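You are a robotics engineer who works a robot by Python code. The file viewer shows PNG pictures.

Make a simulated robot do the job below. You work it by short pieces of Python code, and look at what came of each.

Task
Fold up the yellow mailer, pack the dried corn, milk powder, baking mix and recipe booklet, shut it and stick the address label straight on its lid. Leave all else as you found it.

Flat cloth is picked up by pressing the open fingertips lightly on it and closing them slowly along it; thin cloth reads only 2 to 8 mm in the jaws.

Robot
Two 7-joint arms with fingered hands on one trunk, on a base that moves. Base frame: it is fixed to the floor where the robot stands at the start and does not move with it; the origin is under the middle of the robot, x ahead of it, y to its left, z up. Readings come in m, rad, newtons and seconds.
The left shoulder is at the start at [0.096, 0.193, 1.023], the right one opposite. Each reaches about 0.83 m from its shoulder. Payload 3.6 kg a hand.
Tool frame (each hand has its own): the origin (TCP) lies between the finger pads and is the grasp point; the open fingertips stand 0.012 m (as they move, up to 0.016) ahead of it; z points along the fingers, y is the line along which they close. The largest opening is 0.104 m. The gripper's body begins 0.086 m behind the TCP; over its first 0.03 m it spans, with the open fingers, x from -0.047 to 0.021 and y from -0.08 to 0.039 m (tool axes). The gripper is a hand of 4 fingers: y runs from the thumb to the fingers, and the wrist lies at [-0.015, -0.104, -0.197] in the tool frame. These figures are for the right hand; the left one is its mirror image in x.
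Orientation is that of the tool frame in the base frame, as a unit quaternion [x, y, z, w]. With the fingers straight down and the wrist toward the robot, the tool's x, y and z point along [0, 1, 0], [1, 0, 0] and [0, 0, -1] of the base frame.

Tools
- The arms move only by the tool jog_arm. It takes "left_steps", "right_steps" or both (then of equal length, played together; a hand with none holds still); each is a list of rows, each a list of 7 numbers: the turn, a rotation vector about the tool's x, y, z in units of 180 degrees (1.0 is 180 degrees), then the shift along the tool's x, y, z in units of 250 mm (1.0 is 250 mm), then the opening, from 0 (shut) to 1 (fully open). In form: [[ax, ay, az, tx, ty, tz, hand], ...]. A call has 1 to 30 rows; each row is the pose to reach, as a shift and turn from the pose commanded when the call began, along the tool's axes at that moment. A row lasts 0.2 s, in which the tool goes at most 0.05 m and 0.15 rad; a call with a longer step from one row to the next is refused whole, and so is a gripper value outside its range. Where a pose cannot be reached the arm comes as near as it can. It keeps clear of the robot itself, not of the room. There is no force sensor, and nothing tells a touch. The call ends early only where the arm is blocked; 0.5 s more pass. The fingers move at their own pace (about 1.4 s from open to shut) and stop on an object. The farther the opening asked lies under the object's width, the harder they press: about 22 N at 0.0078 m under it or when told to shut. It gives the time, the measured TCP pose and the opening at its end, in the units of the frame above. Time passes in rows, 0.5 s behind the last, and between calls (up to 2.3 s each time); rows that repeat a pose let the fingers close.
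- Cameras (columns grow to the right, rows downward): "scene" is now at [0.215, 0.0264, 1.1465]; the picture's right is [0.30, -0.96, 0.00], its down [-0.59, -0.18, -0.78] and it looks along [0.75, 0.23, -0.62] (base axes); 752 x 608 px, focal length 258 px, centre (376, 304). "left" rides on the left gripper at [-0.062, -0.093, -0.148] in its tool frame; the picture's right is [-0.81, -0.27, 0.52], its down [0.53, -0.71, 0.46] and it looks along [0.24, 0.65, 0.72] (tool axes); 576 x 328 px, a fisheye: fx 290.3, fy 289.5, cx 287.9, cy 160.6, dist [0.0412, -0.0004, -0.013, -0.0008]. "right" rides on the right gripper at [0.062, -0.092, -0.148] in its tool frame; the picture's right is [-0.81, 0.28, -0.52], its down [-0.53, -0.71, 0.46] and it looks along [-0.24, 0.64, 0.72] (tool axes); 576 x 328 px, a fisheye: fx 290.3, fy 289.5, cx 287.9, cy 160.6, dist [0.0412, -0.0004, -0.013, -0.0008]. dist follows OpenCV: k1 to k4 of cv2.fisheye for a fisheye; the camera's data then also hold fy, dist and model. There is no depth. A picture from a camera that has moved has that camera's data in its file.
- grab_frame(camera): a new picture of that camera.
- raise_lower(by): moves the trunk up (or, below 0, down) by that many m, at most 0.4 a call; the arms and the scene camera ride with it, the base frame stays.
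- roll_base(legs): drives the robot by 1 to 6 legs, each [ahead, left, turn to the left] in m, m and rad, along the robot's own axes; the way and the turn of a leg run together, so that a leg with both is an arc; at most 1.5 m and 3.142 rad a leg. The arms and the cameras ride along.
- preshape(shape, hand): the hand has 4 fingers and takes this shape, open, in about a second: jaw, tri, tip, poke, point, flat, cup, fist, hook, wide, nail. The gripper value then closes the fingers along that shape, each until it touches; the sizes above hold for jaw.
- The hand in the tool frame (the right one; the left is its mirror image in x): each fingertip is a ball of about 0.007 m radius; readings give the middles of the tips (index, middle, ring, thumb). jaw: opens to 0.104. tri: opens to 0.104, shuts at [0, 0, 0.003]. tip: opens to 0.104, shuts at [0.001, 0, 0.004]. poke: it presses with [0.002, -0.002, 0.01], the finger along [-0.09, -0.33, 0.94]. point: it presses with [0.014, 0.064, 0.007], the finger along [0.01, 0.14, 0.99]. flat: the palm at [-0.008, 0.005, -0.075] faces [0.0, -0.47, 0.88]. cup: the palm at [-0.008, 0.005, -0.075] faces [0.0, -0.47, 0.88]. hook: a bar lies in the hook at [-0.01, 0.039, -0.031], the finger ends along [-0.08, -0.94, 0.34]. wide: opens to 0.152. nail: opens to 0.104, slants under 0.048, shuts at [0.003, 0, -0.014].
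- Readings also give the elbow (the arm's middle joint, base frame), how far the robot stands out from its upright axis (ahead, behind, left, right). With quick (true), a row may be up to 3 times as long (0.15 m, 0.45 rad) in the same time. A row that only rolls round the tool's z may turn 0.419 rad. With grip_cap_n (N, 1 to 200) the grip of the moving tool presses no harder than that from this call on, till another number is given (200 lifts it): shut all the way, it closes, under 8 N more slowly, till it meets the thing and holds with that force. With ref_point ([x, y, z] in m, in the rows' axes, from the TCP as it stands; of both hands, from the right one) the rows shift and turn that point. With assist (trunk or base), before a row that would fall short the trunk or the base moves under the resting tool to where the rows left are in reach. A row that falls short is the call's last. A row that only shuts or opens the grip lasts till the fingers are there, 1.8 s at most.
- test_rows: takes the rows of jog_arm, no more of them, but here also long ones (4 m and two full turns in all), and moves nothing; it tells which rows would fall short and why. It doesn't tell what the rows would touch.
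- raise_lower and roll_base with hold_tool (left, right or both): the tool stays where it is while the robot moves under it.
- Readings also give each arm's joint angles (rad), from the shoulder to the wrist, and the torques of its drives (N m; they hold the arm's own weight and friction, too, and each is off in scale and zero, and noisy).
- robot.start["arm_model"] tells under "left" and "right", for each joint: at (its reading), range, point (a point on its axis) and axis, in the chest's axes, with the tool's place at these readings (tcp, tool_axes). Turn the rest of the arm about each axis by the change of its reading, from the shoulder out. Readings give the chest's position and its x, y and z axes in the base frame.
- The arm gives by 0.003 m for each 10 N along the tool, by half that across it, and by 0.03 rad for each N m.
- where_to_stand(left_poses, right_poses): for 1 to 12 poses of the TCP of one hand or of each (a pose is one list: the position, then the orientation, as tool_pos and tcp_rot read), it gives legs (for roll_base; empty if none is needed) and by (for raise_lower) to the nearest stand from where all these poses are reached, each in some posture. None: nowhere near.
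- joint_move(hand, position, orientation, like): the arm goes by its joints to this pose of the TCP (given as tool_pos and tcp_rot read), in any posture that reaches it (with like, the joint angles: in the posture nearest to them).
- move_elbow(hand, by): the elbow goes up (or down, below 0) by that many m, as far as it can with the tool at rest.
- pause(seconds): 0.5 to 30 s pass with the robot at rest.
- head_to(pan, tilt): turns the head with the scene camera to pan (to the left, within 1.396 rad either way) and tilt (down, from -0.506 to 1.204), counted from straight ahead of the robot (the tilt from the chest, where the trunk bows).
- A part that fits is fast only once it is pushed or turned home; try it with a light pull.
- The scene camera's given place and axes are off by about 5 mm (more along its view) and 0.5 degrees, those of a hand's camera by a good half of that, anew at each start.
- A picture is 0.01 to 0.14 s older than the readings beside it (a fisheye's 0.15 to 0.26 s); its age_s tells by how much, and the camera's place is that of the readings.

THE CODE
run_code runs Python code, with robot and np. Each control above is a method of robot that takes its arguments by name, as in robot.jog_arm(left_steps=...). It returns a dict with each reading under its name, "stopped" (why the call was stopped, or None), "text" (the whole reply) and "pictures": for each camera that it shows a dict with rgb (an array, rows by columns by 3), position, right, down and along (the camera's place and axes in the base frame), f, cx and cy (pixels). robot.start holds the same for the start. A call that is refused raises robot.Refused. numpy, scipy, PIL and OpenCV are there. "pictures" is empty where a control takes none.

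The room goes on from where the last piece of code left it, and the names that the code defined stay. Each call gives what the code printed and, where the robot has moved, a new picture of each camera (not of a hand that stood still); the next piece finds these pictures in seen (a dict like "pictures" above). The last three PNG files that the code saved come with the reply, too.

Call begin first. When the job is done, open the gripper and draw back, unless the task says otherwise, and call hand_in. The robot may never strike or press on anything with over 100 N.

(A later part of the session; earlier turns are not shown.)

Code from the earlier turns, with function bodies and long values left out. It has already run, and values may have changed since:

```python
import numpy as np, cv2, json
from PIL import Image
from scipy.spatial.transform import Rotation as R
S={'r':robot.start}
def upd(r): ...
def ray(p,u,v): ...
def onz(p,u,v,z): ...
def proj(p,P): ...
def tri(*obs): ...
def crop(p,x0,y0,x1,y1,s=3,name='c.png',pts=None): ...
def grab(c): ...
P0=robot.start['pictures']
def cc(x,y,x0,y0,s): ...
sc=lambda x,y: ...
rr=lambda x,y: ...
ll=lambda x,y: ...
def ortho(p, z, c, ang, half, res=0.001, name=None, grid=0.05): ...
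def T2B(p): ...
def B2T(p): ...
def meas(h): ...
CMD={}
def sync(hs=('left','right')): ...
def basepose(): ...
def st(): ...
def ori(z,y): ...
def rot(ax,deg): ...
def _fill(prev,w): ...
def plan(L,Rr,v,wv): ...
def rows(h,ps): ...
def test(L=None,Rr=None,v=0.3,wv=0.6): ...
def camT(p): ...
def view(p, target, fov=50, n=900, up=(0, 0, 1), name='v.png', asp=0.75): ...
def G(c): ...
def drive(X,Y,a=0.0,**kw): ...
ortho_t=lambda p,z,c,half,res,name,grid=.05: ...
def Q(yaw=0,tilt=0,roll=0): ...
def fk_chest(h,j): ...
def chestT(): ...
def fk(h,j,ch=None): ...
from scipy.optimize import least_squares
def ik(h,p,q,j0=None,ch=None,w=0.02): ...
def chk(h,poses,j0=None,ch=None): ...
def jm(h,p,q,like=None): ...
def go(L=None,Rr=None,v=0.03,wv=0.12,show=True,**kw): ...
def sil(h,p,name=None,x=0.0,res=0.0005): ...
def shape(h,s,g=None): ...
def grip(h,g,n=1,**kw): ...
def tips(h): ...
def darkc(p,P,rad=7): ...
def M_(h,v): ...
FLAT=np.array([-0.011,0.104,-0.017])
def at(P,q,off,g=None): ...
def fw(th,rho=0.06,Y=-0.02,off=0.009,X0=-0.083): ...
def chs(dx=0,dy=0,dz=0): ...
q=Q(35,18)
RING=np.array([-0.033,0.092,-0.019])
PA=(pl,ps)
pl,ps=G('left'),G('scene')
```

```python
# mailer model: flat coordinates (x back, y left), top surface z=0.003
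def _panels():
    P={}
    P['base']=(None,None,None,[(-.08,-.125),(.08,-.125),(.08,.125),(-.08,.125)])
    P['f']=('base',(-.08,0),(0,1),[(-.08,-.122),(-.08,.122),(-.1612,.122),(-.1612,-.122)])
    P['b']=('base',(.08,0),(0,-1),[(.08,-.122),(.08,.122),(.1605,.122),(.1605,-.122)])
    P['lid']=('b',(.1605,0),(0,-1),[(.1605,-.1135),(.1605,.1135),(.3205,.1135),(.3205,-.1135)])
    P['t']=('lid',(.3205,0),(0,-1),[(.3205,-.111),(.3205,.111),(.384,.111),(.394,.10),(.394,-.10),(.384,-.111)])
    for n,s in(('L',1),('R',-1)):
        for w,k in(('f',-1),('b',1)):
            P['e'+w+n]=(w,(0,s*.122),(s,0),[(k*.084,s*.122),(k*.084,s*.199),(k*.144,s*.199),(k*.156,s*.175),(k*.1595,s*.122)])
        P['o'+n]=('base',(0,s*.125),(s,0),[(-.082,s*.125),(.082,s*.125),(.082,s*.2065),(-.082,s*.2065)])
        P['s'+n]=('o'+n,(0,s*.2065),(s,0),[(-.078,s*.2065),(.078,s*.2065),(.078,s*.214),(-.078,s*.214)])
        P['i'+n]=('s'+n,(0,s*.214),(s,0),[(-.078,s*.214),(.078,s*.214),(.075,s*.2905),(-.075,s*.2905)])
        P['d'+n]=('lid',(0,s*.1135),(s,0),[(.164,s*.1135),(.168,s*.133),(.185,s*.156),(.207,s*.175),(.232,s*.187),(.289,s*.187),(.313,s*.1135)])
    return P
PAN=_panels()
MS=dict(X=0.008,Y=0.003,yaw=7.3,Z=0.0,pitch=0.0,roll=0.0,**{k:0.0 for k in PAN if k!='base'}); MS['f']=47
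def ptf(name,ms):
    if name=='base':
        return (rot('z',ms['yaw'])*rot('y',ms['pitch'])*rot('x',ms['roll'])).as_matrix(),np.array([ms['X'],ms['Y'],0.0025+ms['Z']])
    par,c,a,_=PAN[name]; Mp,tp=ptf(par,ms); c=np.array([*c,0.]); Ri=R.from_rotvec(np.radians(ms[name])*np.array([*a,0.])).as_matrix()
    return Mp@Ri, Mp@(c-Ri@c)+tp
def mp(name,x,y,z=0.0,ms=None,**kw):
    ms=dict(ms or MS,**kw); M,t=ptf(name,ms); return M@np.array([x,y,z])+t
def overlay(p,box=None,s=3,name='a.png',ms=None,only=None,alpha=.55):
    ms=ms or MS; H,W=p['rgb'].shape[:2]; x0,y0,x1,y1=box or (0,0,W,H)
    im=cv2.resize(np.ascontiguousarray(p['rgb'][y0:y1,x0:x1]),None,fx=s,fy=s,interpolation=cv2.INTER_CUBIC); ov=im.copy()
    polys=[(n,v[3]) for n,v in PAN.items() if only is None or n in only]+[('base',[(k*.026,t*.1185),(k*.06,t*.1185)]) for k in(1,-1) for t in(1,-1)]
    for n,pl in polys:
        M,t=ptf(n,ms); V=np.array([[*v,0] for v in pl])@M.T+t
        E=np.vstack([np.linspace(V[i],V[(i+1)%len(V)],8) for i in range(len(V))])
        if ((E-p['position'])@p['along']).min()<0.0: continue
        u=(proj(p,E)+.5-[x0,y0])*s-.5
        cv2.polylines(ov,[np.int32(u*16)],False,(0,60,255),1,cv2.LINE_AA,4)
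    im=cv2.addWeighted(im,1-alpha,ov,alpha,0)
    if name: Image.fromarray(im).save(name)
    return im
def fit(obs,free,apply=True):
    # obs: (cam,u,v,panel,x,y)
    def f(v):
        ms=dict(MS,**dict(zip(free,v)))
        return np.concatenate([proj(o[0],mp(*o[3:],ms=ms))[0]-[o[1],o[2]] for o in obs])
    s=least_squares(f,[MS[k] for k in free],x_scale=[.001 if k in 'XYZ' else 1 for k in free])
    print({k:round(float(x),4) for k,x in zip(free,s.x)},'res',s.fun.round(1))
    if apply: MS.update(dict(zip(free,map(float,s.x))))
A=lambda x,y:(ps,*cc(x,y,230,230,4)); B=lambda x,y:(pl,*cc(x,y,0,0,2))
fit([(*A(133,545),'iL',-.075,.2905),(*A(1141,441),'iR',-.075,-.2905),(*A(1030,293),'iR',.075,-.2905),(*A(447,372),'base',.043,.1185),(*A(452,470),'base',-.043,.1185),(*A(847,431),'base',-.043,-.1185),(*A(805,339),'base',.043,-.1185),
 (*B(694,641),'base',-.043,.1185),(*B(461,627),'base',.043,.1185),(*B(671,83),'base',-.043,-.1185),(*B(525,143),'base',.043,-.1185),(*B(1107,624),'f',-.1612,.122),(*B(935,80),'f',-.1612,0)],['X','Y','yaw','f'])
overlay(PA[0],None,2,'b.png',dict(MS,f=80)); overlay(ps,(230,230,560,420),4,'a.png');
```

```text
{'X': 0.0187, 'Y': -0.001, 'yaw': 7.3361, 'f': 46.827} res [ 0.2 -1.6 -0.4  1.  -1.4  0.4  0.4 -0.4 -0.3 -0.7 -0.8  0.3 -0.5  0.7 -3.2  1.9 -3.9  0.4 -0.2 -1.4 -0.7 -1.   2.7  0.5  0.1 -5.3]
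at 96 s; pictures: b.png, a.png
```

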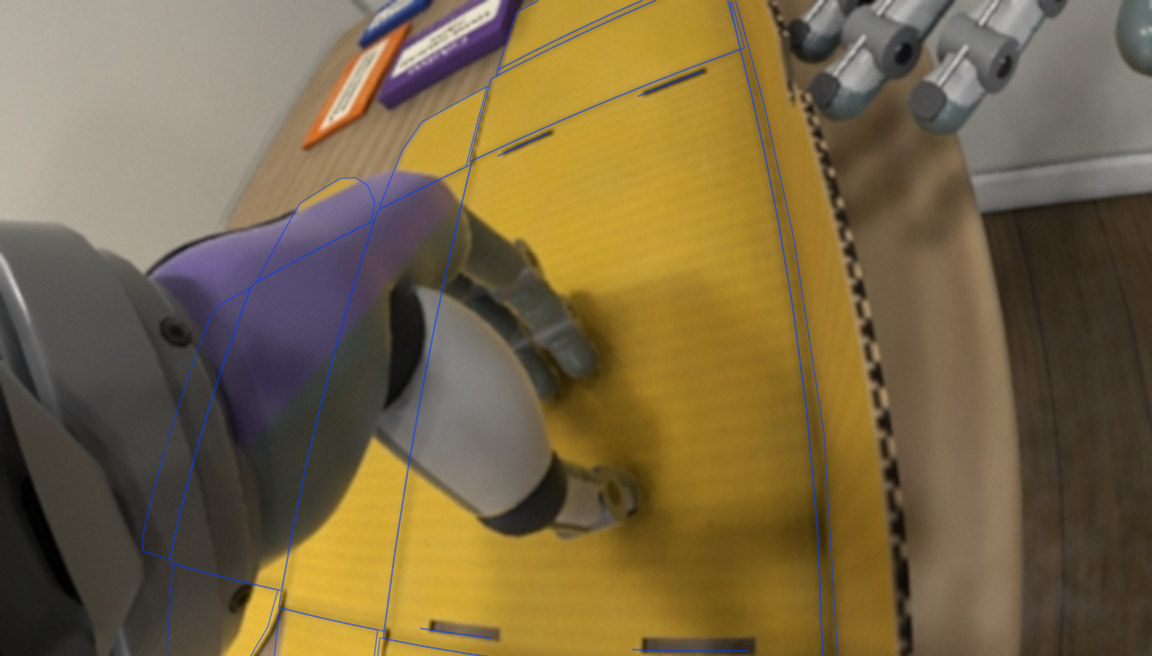

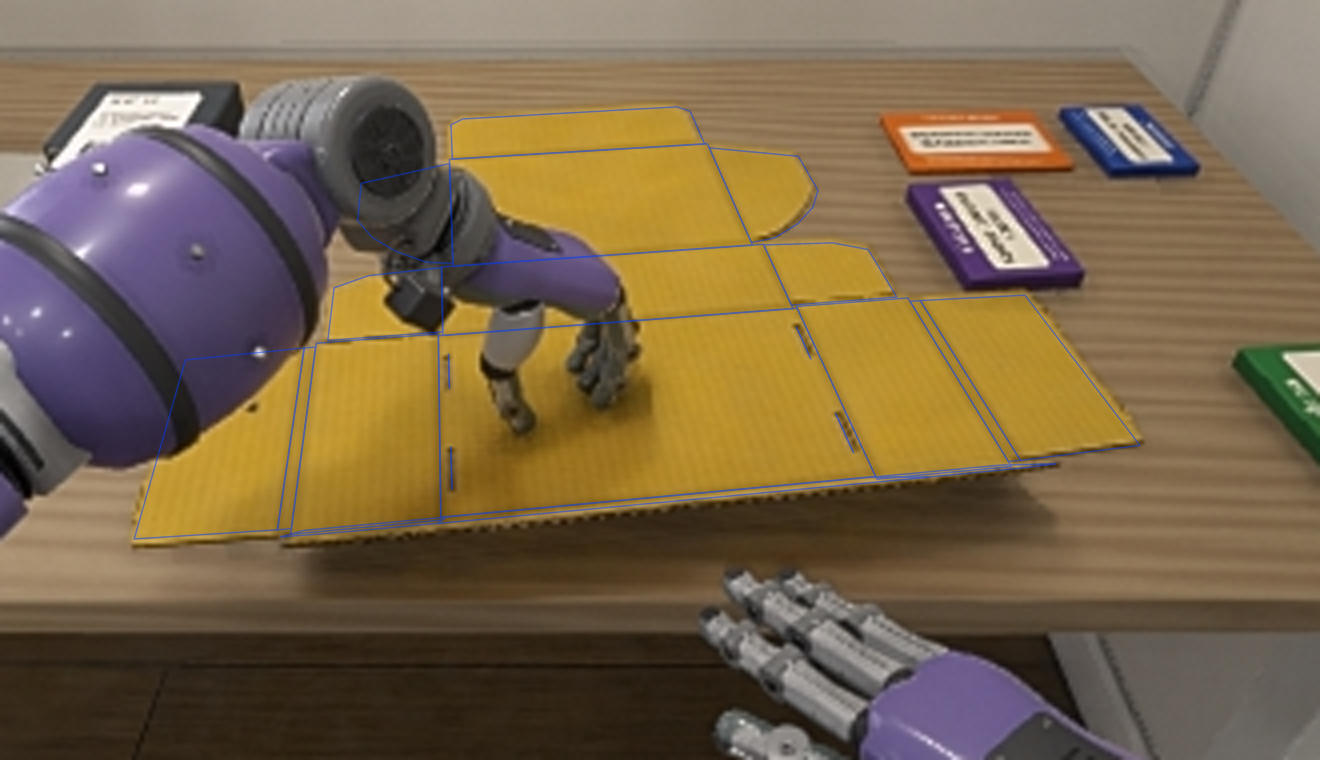

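```python
go(Rr=[at([-0.12,-0.20,0.12],Q(25,18),RING)],L=[([0.0,0.05,0.04],)],show=False)
def hold(h,x,y,yaw,g=1.0,z=0.011,tilt=0,up=0.04):
    P=mp('base',x,y); q=Q(yaw+MS['yaw'],tilt)
    go(**{'L' if h=='left' else 'Rr':[([P[0],P[1],up],q,g),(None,),([P[0],P[1],0.02],),([P[0],P[1],z],)]},v=0.02,show=False)
def drag(h,X,Y,yaw,n=4,v=0.008):
    p,q,g=CMD[h]; c=np.array([MS['X'],MS['Y'],0]); W=[]
    for t in np.linspace(0,1,n+1)[1:]:
        d=rot('z',(yaw-MS['yaw'])*t); W.append((c*(1-t)+np.array([X,Y,0])*t+d.apply(p-c),d*q))
    go(**{'L' if h=='left' else 'Rr':W},v=v,wv=0.03,show=False); MS.update(X=X,Y=Y,yaw=yaw)
hold('left',0.02,0.0,-72,z=0.0115)
st()
drag('left',-0.02,0.06,0)
go(L=[(CMD['left'][0]+[0,0,0.05],)])
ps=G('scene'); overlay(ps,(200,230,560,420),4,'a.png');
```

```text
L p [0.0351 0.0011 0.0133] err [-0.0034 -0.0004  0.0018] 0.3deg y [ 0.43 -0.9   0.  ] z [ 0. -0. -1.] w 0.098 elb [-0.27  0.16  0.26] j [ 1.84 -0.2  -0.06  0.19  0.57 -1.13 -1.08]
R p [-0.2095 -0.2045  0.0751] err [-0.0016  0.0001  0.0016] 0.1deg y [0.86 0.4  0.31] z [ 0.28  0.13 -0.95] w 0.0 elb [-0.55 -0.48  0.31] j [ 1.06  1.6  -0.89  2.4   0.53 -0.5   0.95]
base (array([-0.6534,  0.0258]), np.float64(0.00798039715440424)) trunk [-0.351, 0.185] t 100.6
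L p [-0.0017  0.0599  0.0621] err [-0.0017 -0.0001  0.0006] 0.1deg y [ 0.31 -0.95  0.  ] z [-0. -0. -1.] w 0.1024 elb [-0.29  0.22  0.18] j [ 1.6   0.02 -0.3   0.93  0.83 -1.56 -0.92]
R p [-0.2092 -0.2047  0.075 ] err [-0.0013 -0.0001  0.0015] 0.1deg y [0.86 0.4  0.31] z [ 0.28  0.13 -0.95] w 0.0 elb [-0.55 -0.48  0.32] j [ 1.06  1.6  -0.89  2.4   0.55 -0.5   0.94]
base (array([-0.6534,  0.0258]), np.float64(0.00798039715440424)) trunk [-0.351, 0.185] t 104.3
at 104 s; pictures: scene, right, left, a.png
```

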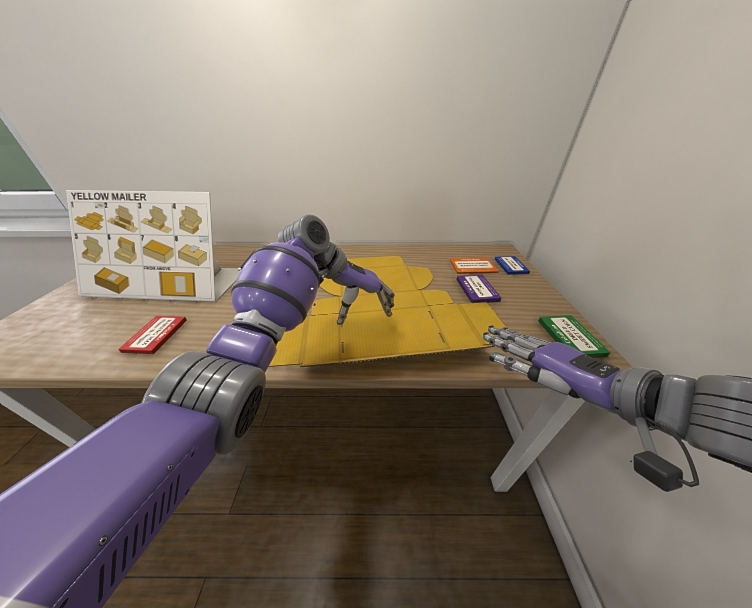

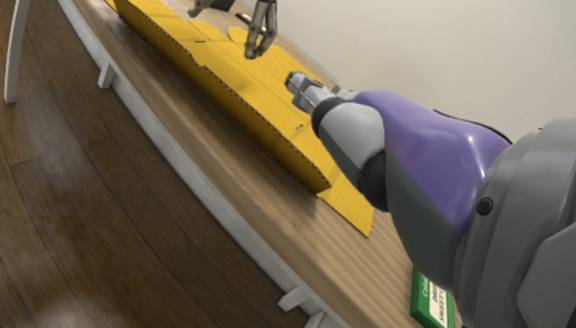

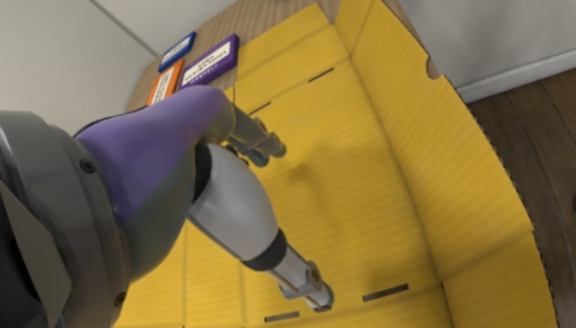

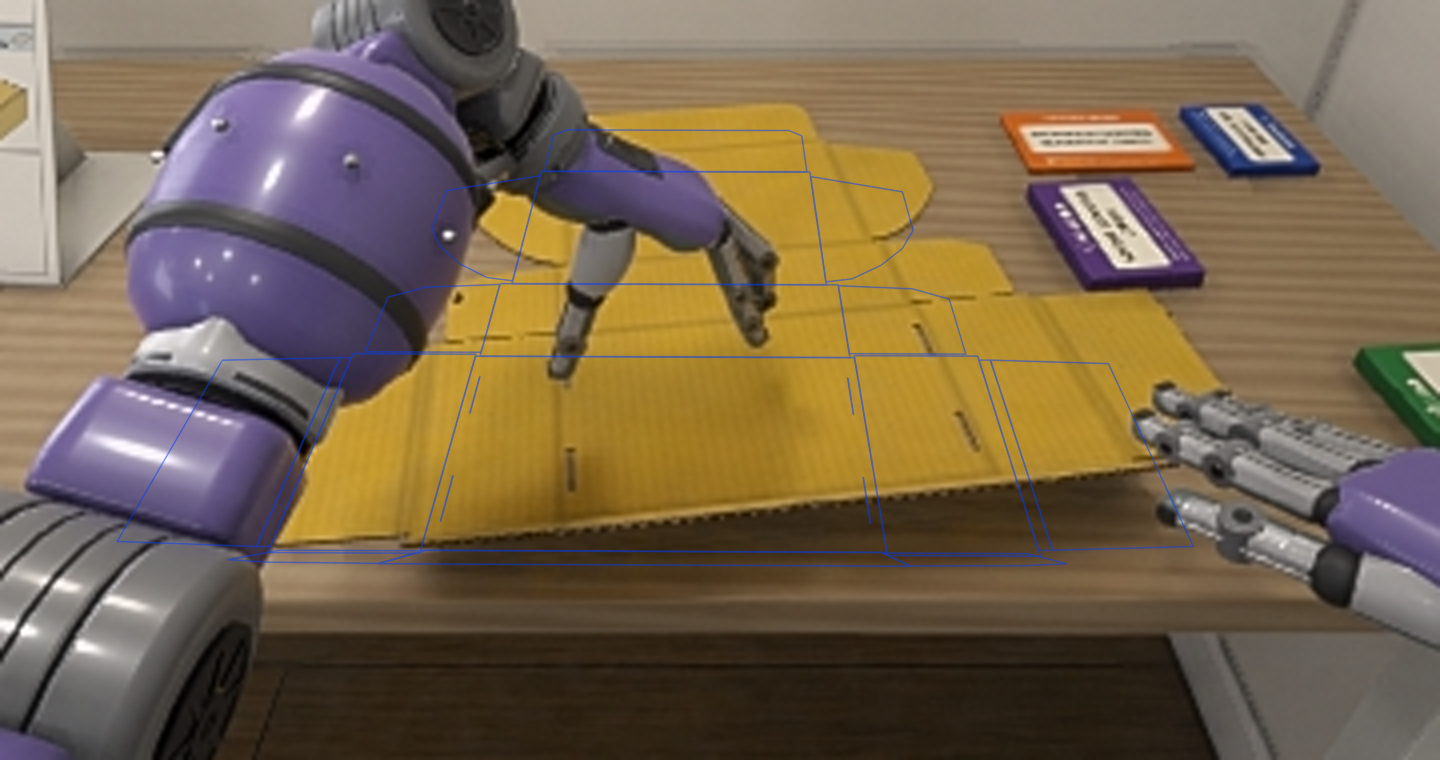

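```python
MS.update(X=0.0187,Y=-0.001,yaw=7.3)
def pframe(name,ms=None,**kw): return ptf(name,dict(ms or MS,**kw))[0]
def pinch_f(rho,y,**kw):
    M=pframe('f',**kw); return mp('f',-0.08-rho,y,-0.001,**kw), ori(M[:,0],M[:,2])
path=[([-0.08,0.06,0.16],Q(-20,25),0.4),(*pinch_f(0.13,0.025),0.4),(*pinch_f(0.055,0.025),0.4)]
chk('left',path)
go(L=path[:2],show=False); go(L=path[2:],v=0.015)
pl=G('left'); overlay(pl,None,2,'a.png');
```

```text
l [-0.08  0.06  0.16] e 0.0000 0.0 j [ 1.03 -0.22 -0.17  2.12  0.03 -1.56 -0.15] marg 0.18 elb [-0.41  0.15  0.06] wr [-0.24  0.14  0.29]
l [-0.153  0.002  0.097] e 0.0000 0.0 j [ 0.62 -0.12 -0.82  2.12 -1.03 -1.21  0.72] marg 0.28 elb [-0.53  0.16  0.01] wr [-0.36 -0.01  0.17]
l [-0.102  0.009  0.042] e 0.0000 0.0 j [ 0.68 -0.07 -0.73  1.89 -1.01 -1.06  0.9 ] marg 0.33 elb [-0.51  0.18  0.01] wr [-0.31 -0.    0.11]
L p [-0.1024  0.0098  0.04  ] err [-0.0005  0.001  -0.0019] 0.2deg y [0.72 0.09 0.68] z [ 0.68  0.08 -0.73] w 0.0411 elb [-0.44  0.25  0.04] j [ 0.97  0.16 -1.05  1.88 -0.83 -1.37  1.17]
R p [-0.2092 -0.2045  0.0751] err [-0.0013  0.0001  0.0016] 0.1deg y [0.86 0.4  0.31] z [ 0.28  0.13 -0.95] w 0.0 elb [-0.55 -0.48  0.32] j [ 1.06  1.6  -0.89  2.4   0.54 -0.5   0.94]
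base (array([-0.6534,  0.0258]), np.float64(0.00798039715440424)) trunk [-0.351, 0.185] t 108.9
at 109 s; pictures: scene, left, a.png
```

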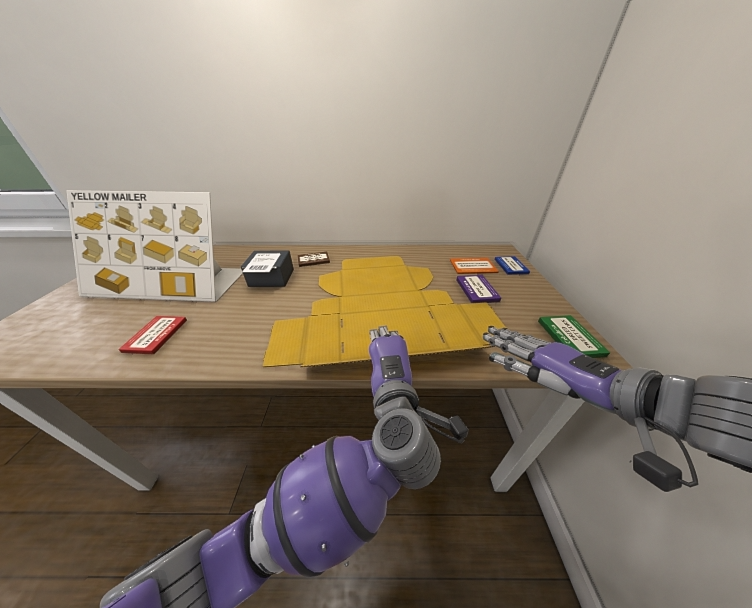

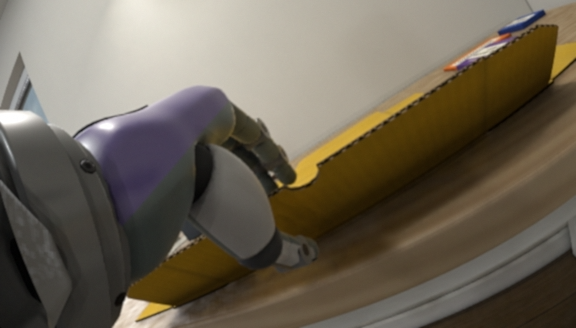

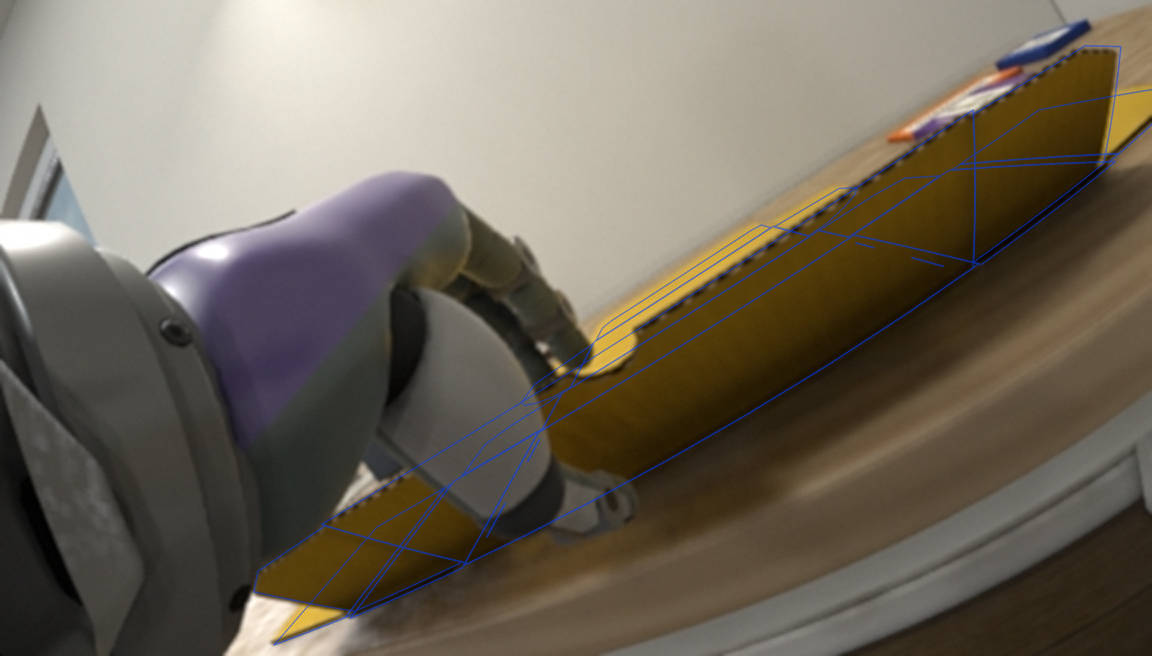

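```python
print(grip('left',0.15),grip('left',0.0,n=3,grip_cap_n=15),S['r']['left_fingertips'])
drag('left',-0.005,0.03,3.0,n=2); drag('left',-0.02,0.07,0.0,n=2); st()
ps=G('scene'); overlay(ps,(200,230,560,420),4,'a.png');
```

```text
0.0154 0.0051 [[-0.0065, 0.0069, 0.0019], [0.0118, 0.0057, 0.003], [0.027, 0.0043, -0.0001], [0.0001, -0.0084, 0.0024]]
L p [-0.1368  0.0947  0.0416] err [ 0.0016 -0.0003 -0.0003] 0.2deg y [ 0.73 -0.    0.68] z [ 0.68 -0.   -0.73] w 0.0047 elb [-0.48  0.36  0.06] j [ 0.86  0.55 -0.99  2.2  -0.7  -1.23  1.2 ]
R p [-0.2093 -0.2046  0.075 ] err [-0.0014  0.      0.0015] 0.1deg y [0.86 0.4  0.31] z [ 0.28  0.13 -0.95] w 0.0 elb [-0.55 -0.48  0.32] j [ 1.06  1.6  -0.89  2.4   0.54 -0.5   0.95]
base (array([-0.6534,  0.0258]), np.float64(0.00798039715440424)) trunk [-0.351, 0.185] t 115.4
at 115 s; pictures: scene, left, a.png
```

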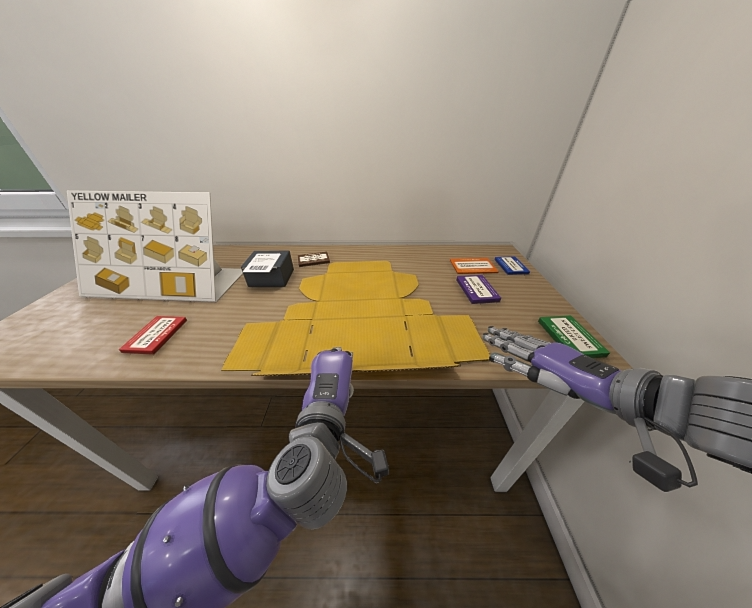

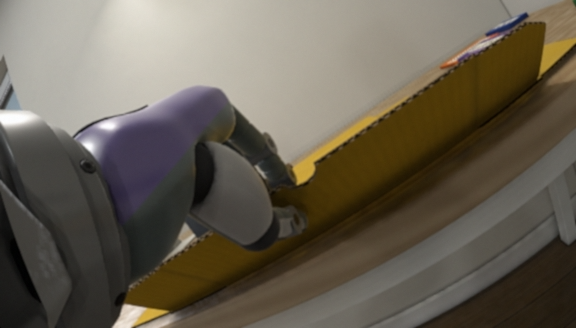

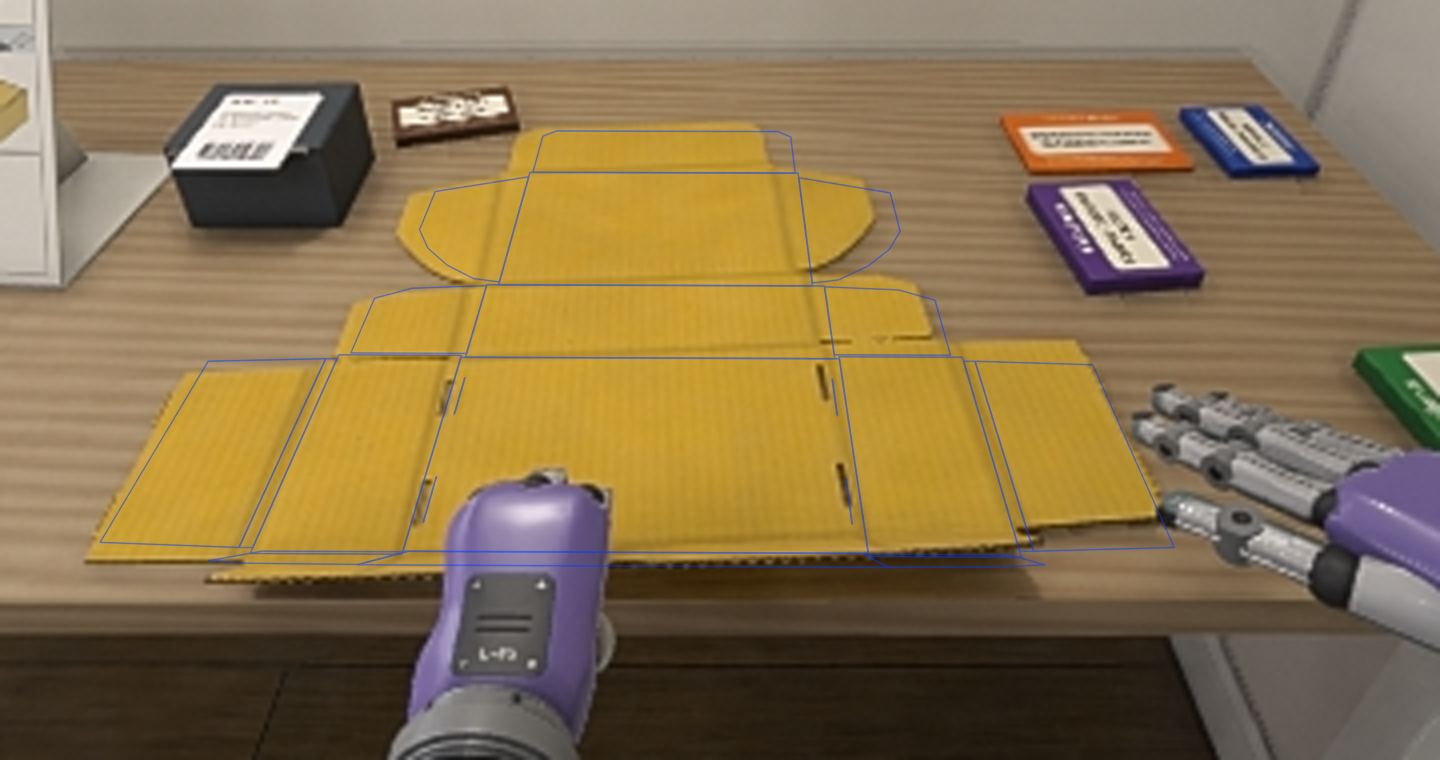

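```python
def about(h,c,axis,deg,n=3):
    p,q,g=CMD[h]; c=np.array(c,float); axis=np.array(axis,float)/np.linalg.norm(axis)
    return [(c+R.from_rotvec(axis*np.radians(deg*t)).apply(p-c),R.from_rotvec(axis*np.radians(deg*t))*q) for t in np.linspace(0,1,n+1)[1:]]
go(L=about('left',CMD['left'][0],[0,0,1],-4,1),wv=0.02,show=False)
go(L=about('left',[-0.10,0,0],[0,1,0],-25),wv=0.04,v=0.008)
ps=G('scene'); overlay(ps,(200,200,560,420),4,'a.png',dict(MS,pitch=-15,Z=0.021,X=-0.023,f=37));
```

```text
L p [-0.153   0.0946  0.0227] err [-0.0005 -0.0004  0.0009] 0.5deg y [ 0.37 -0.06  0.93] z [ 0.93 -0.05 -0.37] w 0.0037 elb [-0.52  0.37  0.05] j [ 0.71  0.57 -1.07  1.93 -1.52 -1.05  1.78]
R p [-0.2094 -0.2047  0.075 ] err [-0.0015 -0.0001  0.0015] 0.1deg y [0.86 0.4  0.31] z [ 0.28  0.13 -0.95] w 0.0 elb [-0.55 -0.48  0.32] j [ 1.06  1.6  -0.89  2.4   0.54 -0.5   0.94]
base (array([-0.6534,  0.0258]), np.float64(0.00798039715440424)) trunk [-0.351, 0.185] t 119.3
at 119 s; pictures: scene, left, a.png
```

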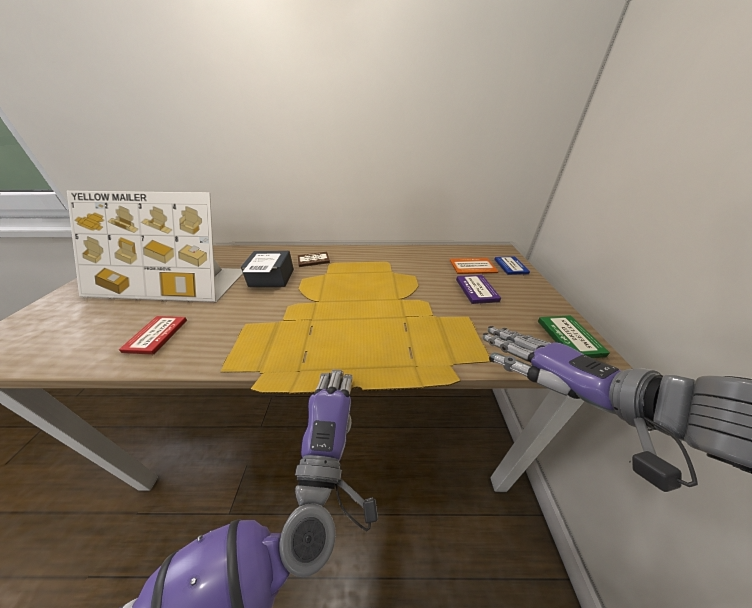

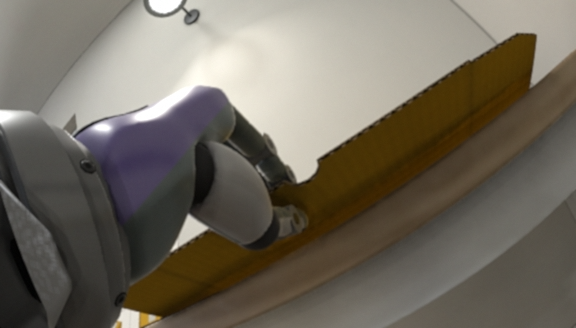

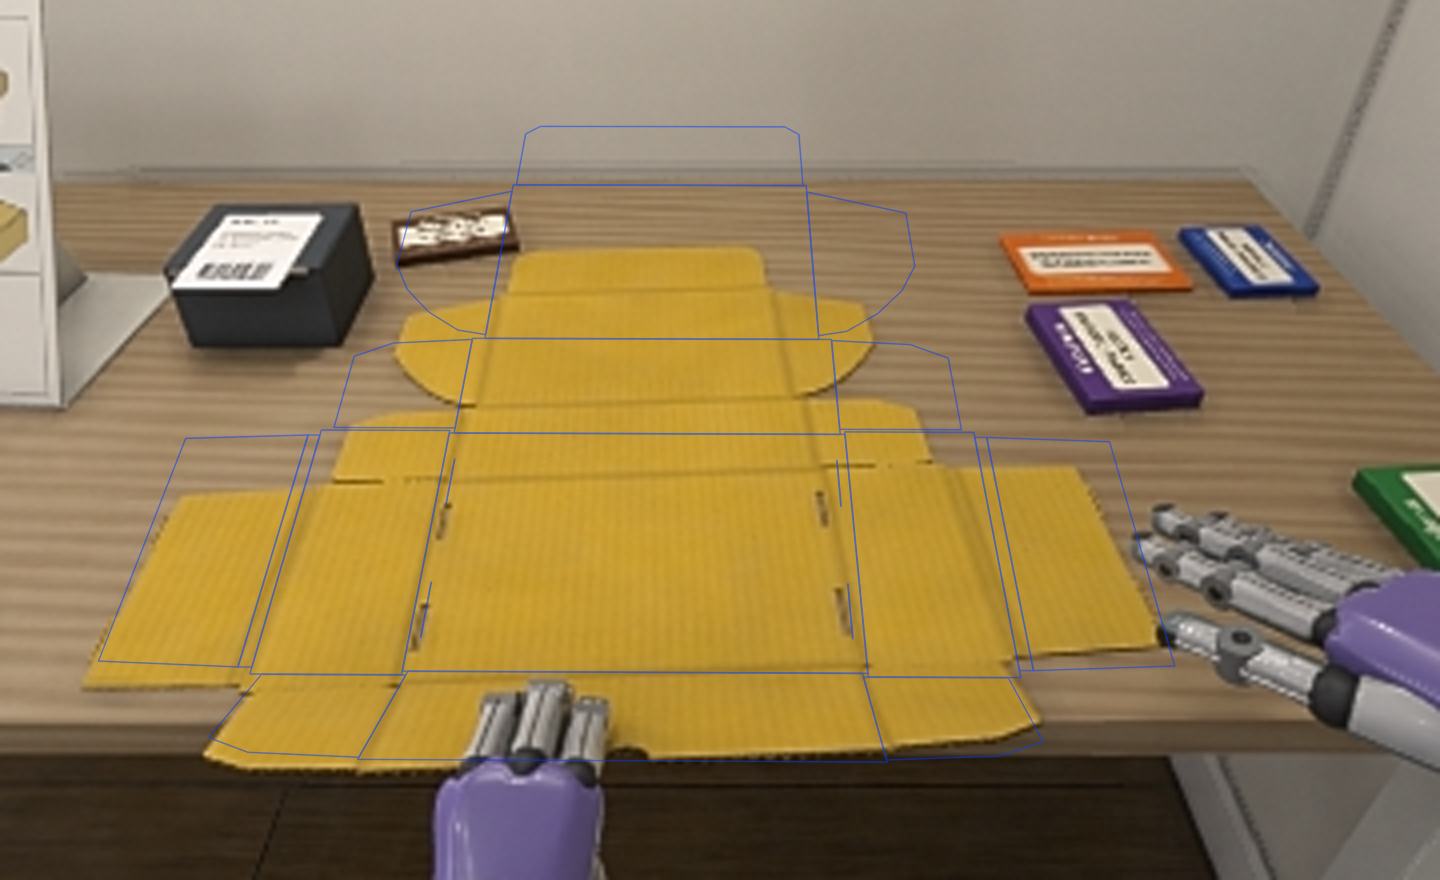

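```python
go(L=about('left',[-0.10,0,0],[0,1,0],25),wv=0.06,v=0.01,show=False)
p,q,g=CMD['left']
go(L=[(p+[0.0,0,0.06],),(p+[0.01,0,0.13],)],v=0.012)
ps=G('scene'); pr=G('right'); crop(ps,180,200,560,420,4,'a.png'); crop(pr,0,0,400,328,3,'b.png')
```

```text
L p [-0.1285  0.0945  0.1708] err [-0.0002 -0.0005 -0.0011] 0.2deg y [ 0.73 -0.05  0.68] z [ 0.68 -0.05 -0.73] w 0.0034 elb [-0.41  0.35  0.09] j [ 1.11  0.51 -0.83  2.42 -0.29 -1.45  0.9 ]
R p [-0.2091 -0.2046  0.0749] err [-0.0012  0.      0.0014] 0.1deg y [0.86 0.4  0.31] z [ 0.28  0.13 -0.95] w 0.0 elb [-0.55 -0.48  0.31] j [ 1.06  1.6  -0.89  2.4   0.55 -0.5   0.94]
base (array([-0.6534,  0.0258]), np.float64(0.00798039715440424)) trunk [-0.351, 0.185] t 124.0
at 124 s; pictures: scene, left, a.png, b.png
```

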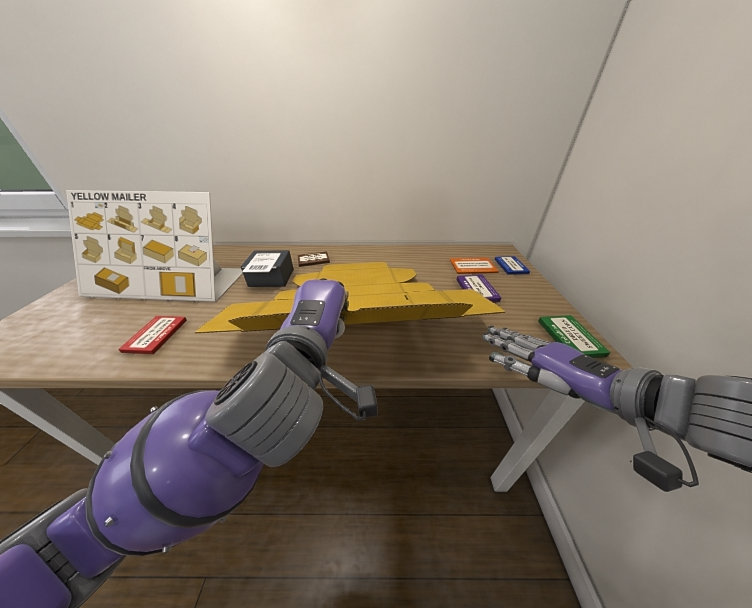

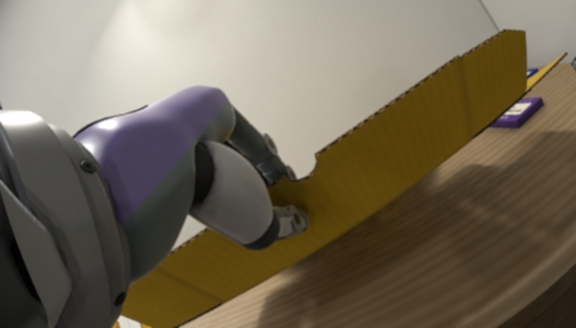

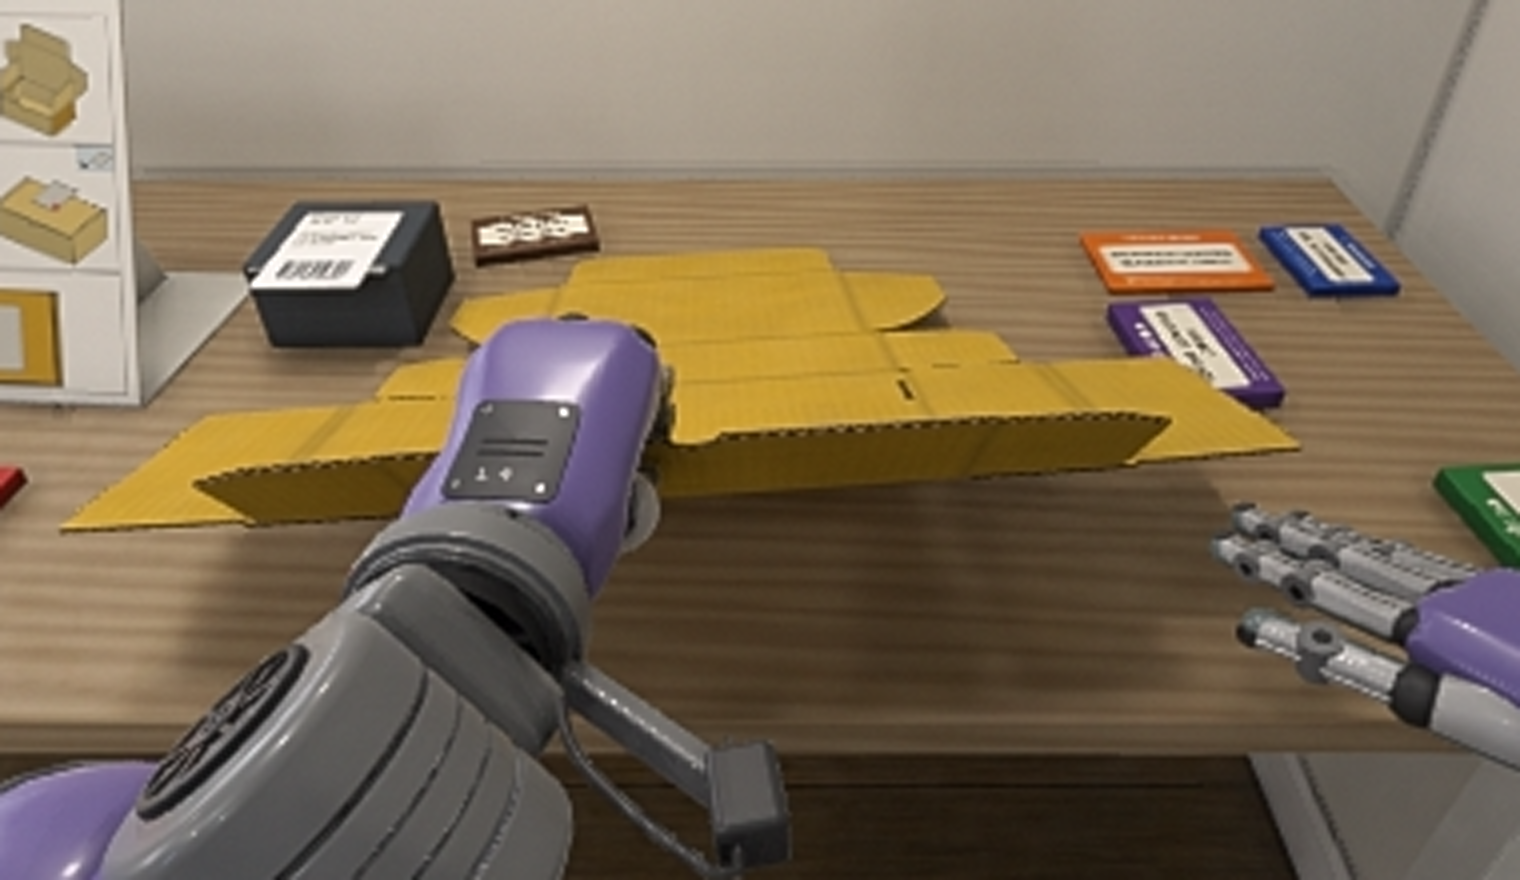

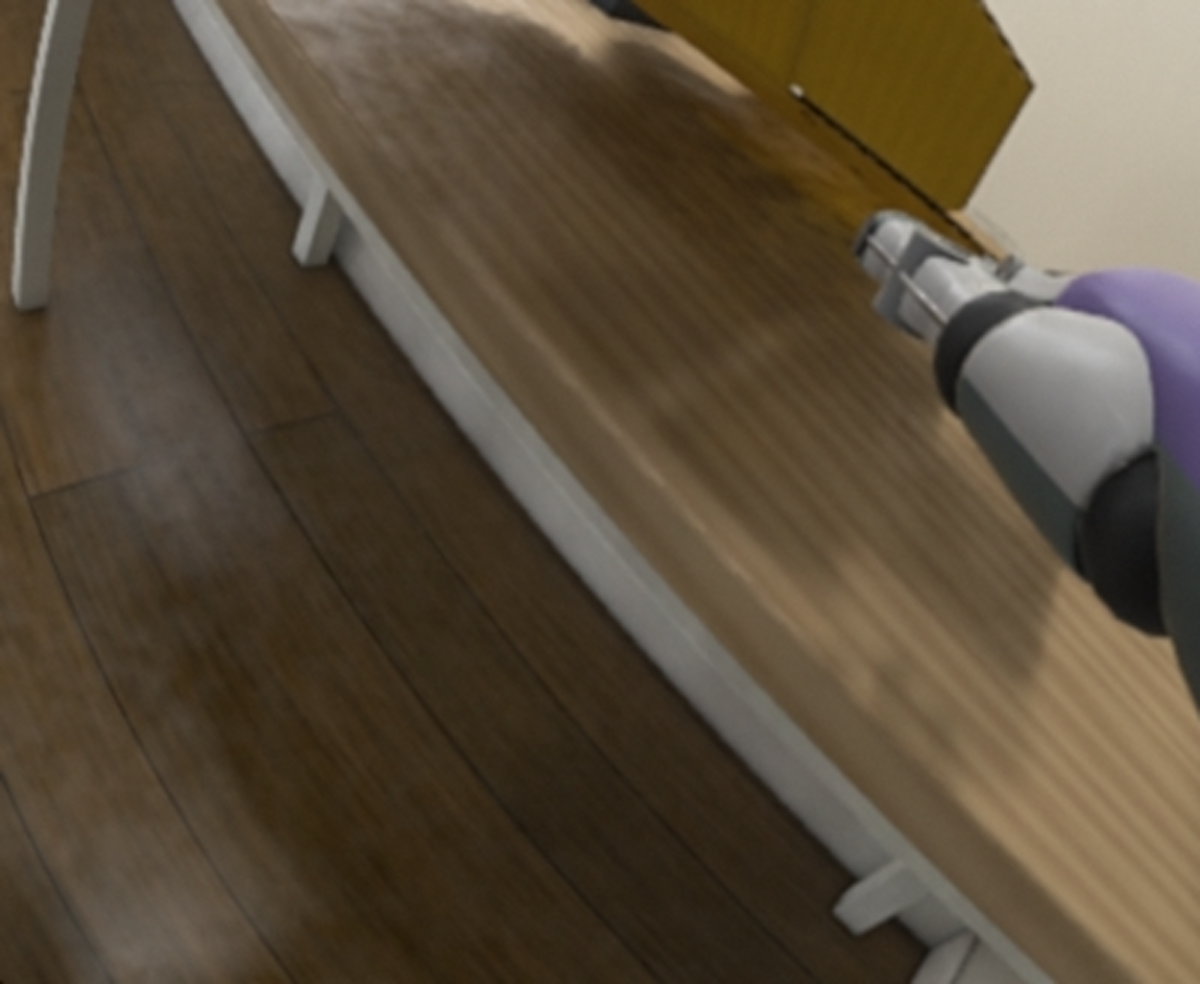

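```python
A=lambda x,y:(ps,*cc(x,y,180,200,4))
MS.update(Z=0.1,pitch=15,f=50,yaw=2)
fit([(*A(60,529),'iL',-.075,.2905),(*A(1299,448),'iR',-.075,-.2905),(*A(1174,359),'iR',.075,-.2905),(*A(203,416),'iL',.075,.2905),(*A(906,390),'base',.043,-.1185),(*A(193,483),'efL',-.144,.199),(*A(1170,420),'efR',-.144,-.199),
 (*A(570,262),'t',.39,.107),(*A(826,250),'t',.39,-.107),(*A(936,277),'dR',.289,-.187),(*A(458,302),'dL',.289,.187),(*A(1019,361),'ebR',.084,-.199),(*A(376,398),'ebL',.084,.199)],['X','Y','Z','yaw','pitch','f'])
print(mp('t',.394,0),mp('lid',.17,0),mp('lid',.24,0),mp('base',-.08,0))
def chb(X,Y,a,dz=0):
    (x,y),h=basepose(); c,M=chestT(); d=rot('z',a-np.degrees(h))
    return np.array([X,Y,dz])+d.apply(c-[x,y,0]), d.as_matrix()@M
for b in [(-0.60,0.06,25),(-0.58,0.10,25),(-0.56,0.1,35)]:
    print(b); ch=chb(*b)
    chk('left',[CMD['left'],(CMD['left'][0]-[0,0,.13],CMD['left'][1]),([-0.01,0.08,0.012],Q(-50,0))],ch=ch)
    chk('right',[at([0.16,-0.10,0.02],Q(60,15),FLAT),at([0.17,0.03,0.015],Q(60,15),FLAT),at([0.15,0.05,0.15],Q(80,15),FLAT),at([0.05,0.05,0.18],Q(90,15),FLAT)],ch=ch)
```

```text
{'X': -0.021, 'Y': 0.0759, 'Z': 0.1024, 'yaw': 5.6102, 'pitch': 15.0298, 'f': 43.5706} res [-0.1  0.5  0.3  1.9 -1.5 -0.5  0.2 -2.   0.1 -0.1  1.  -0.9  1.6  0.7  1.3  0.7 -2.2  1.  -1.5  0.3  0.3 -0.4  0.4 -0.3 -1.8 -0.9]
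[0.3577 0.1131 0.0027] [0.1424 0.0919 0.0608] [0.2097 0.0985 0.0427] [-0.0979  0.0683  0.1257]
(-0.6, 0.06, 25)
l [-0.128  0.095  0.172] e 0.0000 0.0 j [ 1.2   0.04 -1.18  2.23 -0.36 -1.41  0.81] marg 0.28 elb [-0.43  0.34  0.07] wr [-0.34  0.12  0.24]
l [-0.128  0.095  0.042] e 0.0000 0.0 j [ 1.02  0.19 -1.32  2.02 -0.64 -1.09  1.08] marg 0.49 elb [-0.49  0.36  0.04] wr [-0.34  0.12  0.11]
l [-0.01   0.08   0.012] e 0.0001 0.0 j [ 1.5  -0.33 -0.76  0.92  0.75 -1.24 -0.5 ] marg 0.07 elb [-0.34  0.27  0.17] wr [-0.07  0.17  0.21]
r [ 0.102 -0.178 -0.023] e 0.0001 0.0 j [ 1.56  1.24 -1.42  0.86 -0.41  0.91  1.54] marg 0.82 elb [-0.23 -0.29  0.25] wr [ 0.04 -0.32  0.14]
r [ 0.112 -0.048 -0.028] e 0.0000 0.0 j [ 1.69  1.14 -1.54  1.11 -0.58  0.6   1.82] marg 1.02 elb [-0.2  -0.26  0.25] wr [ 0.05 -0.19  0.14]
r [ 0.122 -0.043  0.107] e 0.0000 0.0 j [ 2.01  1.04 -1.54  0.83 -0.68  1.2   1.76] marg 0.80 elb [-0.18 -0.23  0.3 ] wr [ 0.11 -0.19  0.27]
r [ 0.039 -0.046  0.137] e 0.0000 0.0 j [ 2.05  1.28 -1.53  1.28 -0.71  1.21  1.83] marg 0.80 elb [-0.22 -0.29  0.31] wr [ 0.05 -0.2   0.3 ]
(-0.58, 0.1, 25)
l [-0.128  0.095  0.172] e 0.0000 0.0 j [ 1.17 -0.06 -1.27  2.21 -0.47 -1.49  0.81] marg 0.30 elb [-0.4   0.35  0.07] wr [-0.34  0.12  0.24]
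l [-0.128  0.095  0.042] e 0.0000 0.0 j [ 1.03  0.11 -1.43  2.   -0.71 -1.2   1.12] marg 0.51 elb [-0.46  0.38  0.04] wr [-0.34  0.12  0.11]
l [-0.01   0.08   0.012] e 0.0001 0.0 j [ 1.46 -0.35 -0.84  1.01  0.71 -1.24 -0.38] marg 0.05 elb [-0.32  0.29  0.16] wr [-0.07  0.17  0.21]
r [ 0.102 -0.178 -0.023] e 0.0001 0.0 j [ 1.45  1.3  -1.33  0.85 -0.38  0.97  1.47] marg 0.81 elb [-0.22 -0.27  0.25] wr [ 0.04 -0.32  0.14]
r [ 0.112 -0.048 -0.028] e 0.0000 0.0 j [ 1.57  1.24 -1.43  1.18 -0.58  0.63  1.76] marg 1.14 elb [-0.21 -0.25  0.25] wr [ 0.05 -0.19  0.14]
r [ 0.122 -0.043  0.107] e 0.0000 0.0 j [ 1.92  1.16 -1.41  0.93 -0.73  1.23  1.76] marg 0.77 elb [-0.18 -0.22  0.29] wr [ 0.11 -0.19  0.27]
r [ 0.039 -0.046  0.137] e 0.0000 0.0 j [ 1.94  1.39 -1.4   1.33 -0.72  1.27  1.8 ] marg 0.74 elb [-0.22 -0.28  0.31] wr [ 0.05 -0.2   0.3 ]
(-0.56, 0.1, 35)
l [-0.128  0.095  0.172] e 0.0000 0.0 j [ 1.15 -0.16 -1.37  2.17 -0.44 -1.44  0.8 ] marg 0.24 elb [-0.42  0.34  0.07] wr [-0.34  0.12  0.24]
l [-0.128  0.095  0.042] e 0.0000 0.0 j [ 1.03  0.02 -1.53  1.97 -0.69 -1.15  1.09] marg 0.42 elb [-0.48  0.37  0.04] wr [-0.34  0.12  0.11]
l [-0.01   0.08   0.012] e 0.0025 0.7 j [ 1.81 -0.39 -1.53  0.92  1.37 -0.87 -0.22] marg 0.01 elb [-0.31  0.34  0.23] wr [-0.07  0.17  0.21]
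r [ 0.102 -0.178 -0.023] e 0.0001 0.0 j [ 0.83  1.6  -1.09  1.01  0.13  0.92  1.19] marg 0.97 elb [-0.19 -0.26  0.3 ] wr [ 0.04 -0.32  0.14]
r [ 0.112 -0.048 -0.028] e 0.0000 0.0 j [ 0.97  1.54 -1.01  1.36 -0.22  0.54  1.5 ] marg 1.02 elb [-0.19 -0.25  0.29] wr [ 0.05 -0.19  0.14]
r [ 0.122 -0.043  0.107] e 0.0000 0.0 j [ 1.3   1.51 -0.84  1.17 -0.69  1.17  1.77] marg 0.84 elb [-0.17 -0.24  0.3 ] wr [ 0.11 -0.19  0.27]
r [ 0.039 -0.046  0.137] e 0.0000 0.0 j [ 1.32  1.77 -1.    1.5  -0.48  1.15  1.63] marg 0.80 elb [-0.22 -0.27  0.35] wr [ 0.05 -0.2   0.3 ]
at 124 s; pictures: none, as the robot has not moved
```

```python
go(Rr=[at([-0.08,-0.22,0.22],Q(20,15),FLAT),at([-0.03,-0.22,0.30],Q(20,15),FLAT)],show=False)
keep=CMD['left']
drive(-0.585,0.08,np.radians(18),hold_tool='left'); print(keep[0])
```

```text
L p [-0.1285  0.0935  0.1714] err [0. 0. 0.] 0.0deg y [ 0.73 -0.05  0.69] z [ 0.68 -0.05 -0.73] w 0.0033 elb [-0.36  0.35  0.07] j [ 1.08  0.35 -1.    2.51 -0.5  -1.65  0.85]
R p [-0.0671 -0.1972  0.2537] err [0. 0. 0.] 0.0deg y [0.91 0.33 0.26] z [ 0.24  0.09 -0.97] w 0.0 elb [-0.41 -0.41  0.28] j [ 1.55  1.26 -0.55  2.06  1.33 -1.21  0.36]
base (array([-0.5985,  0.0723]), np.float64(0.0019803971544042343)) trunk [-0.351, 0.185] t 128.2
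[-0.1284  0.095   0.1719]
at 128 s; pictures: scene, right
```

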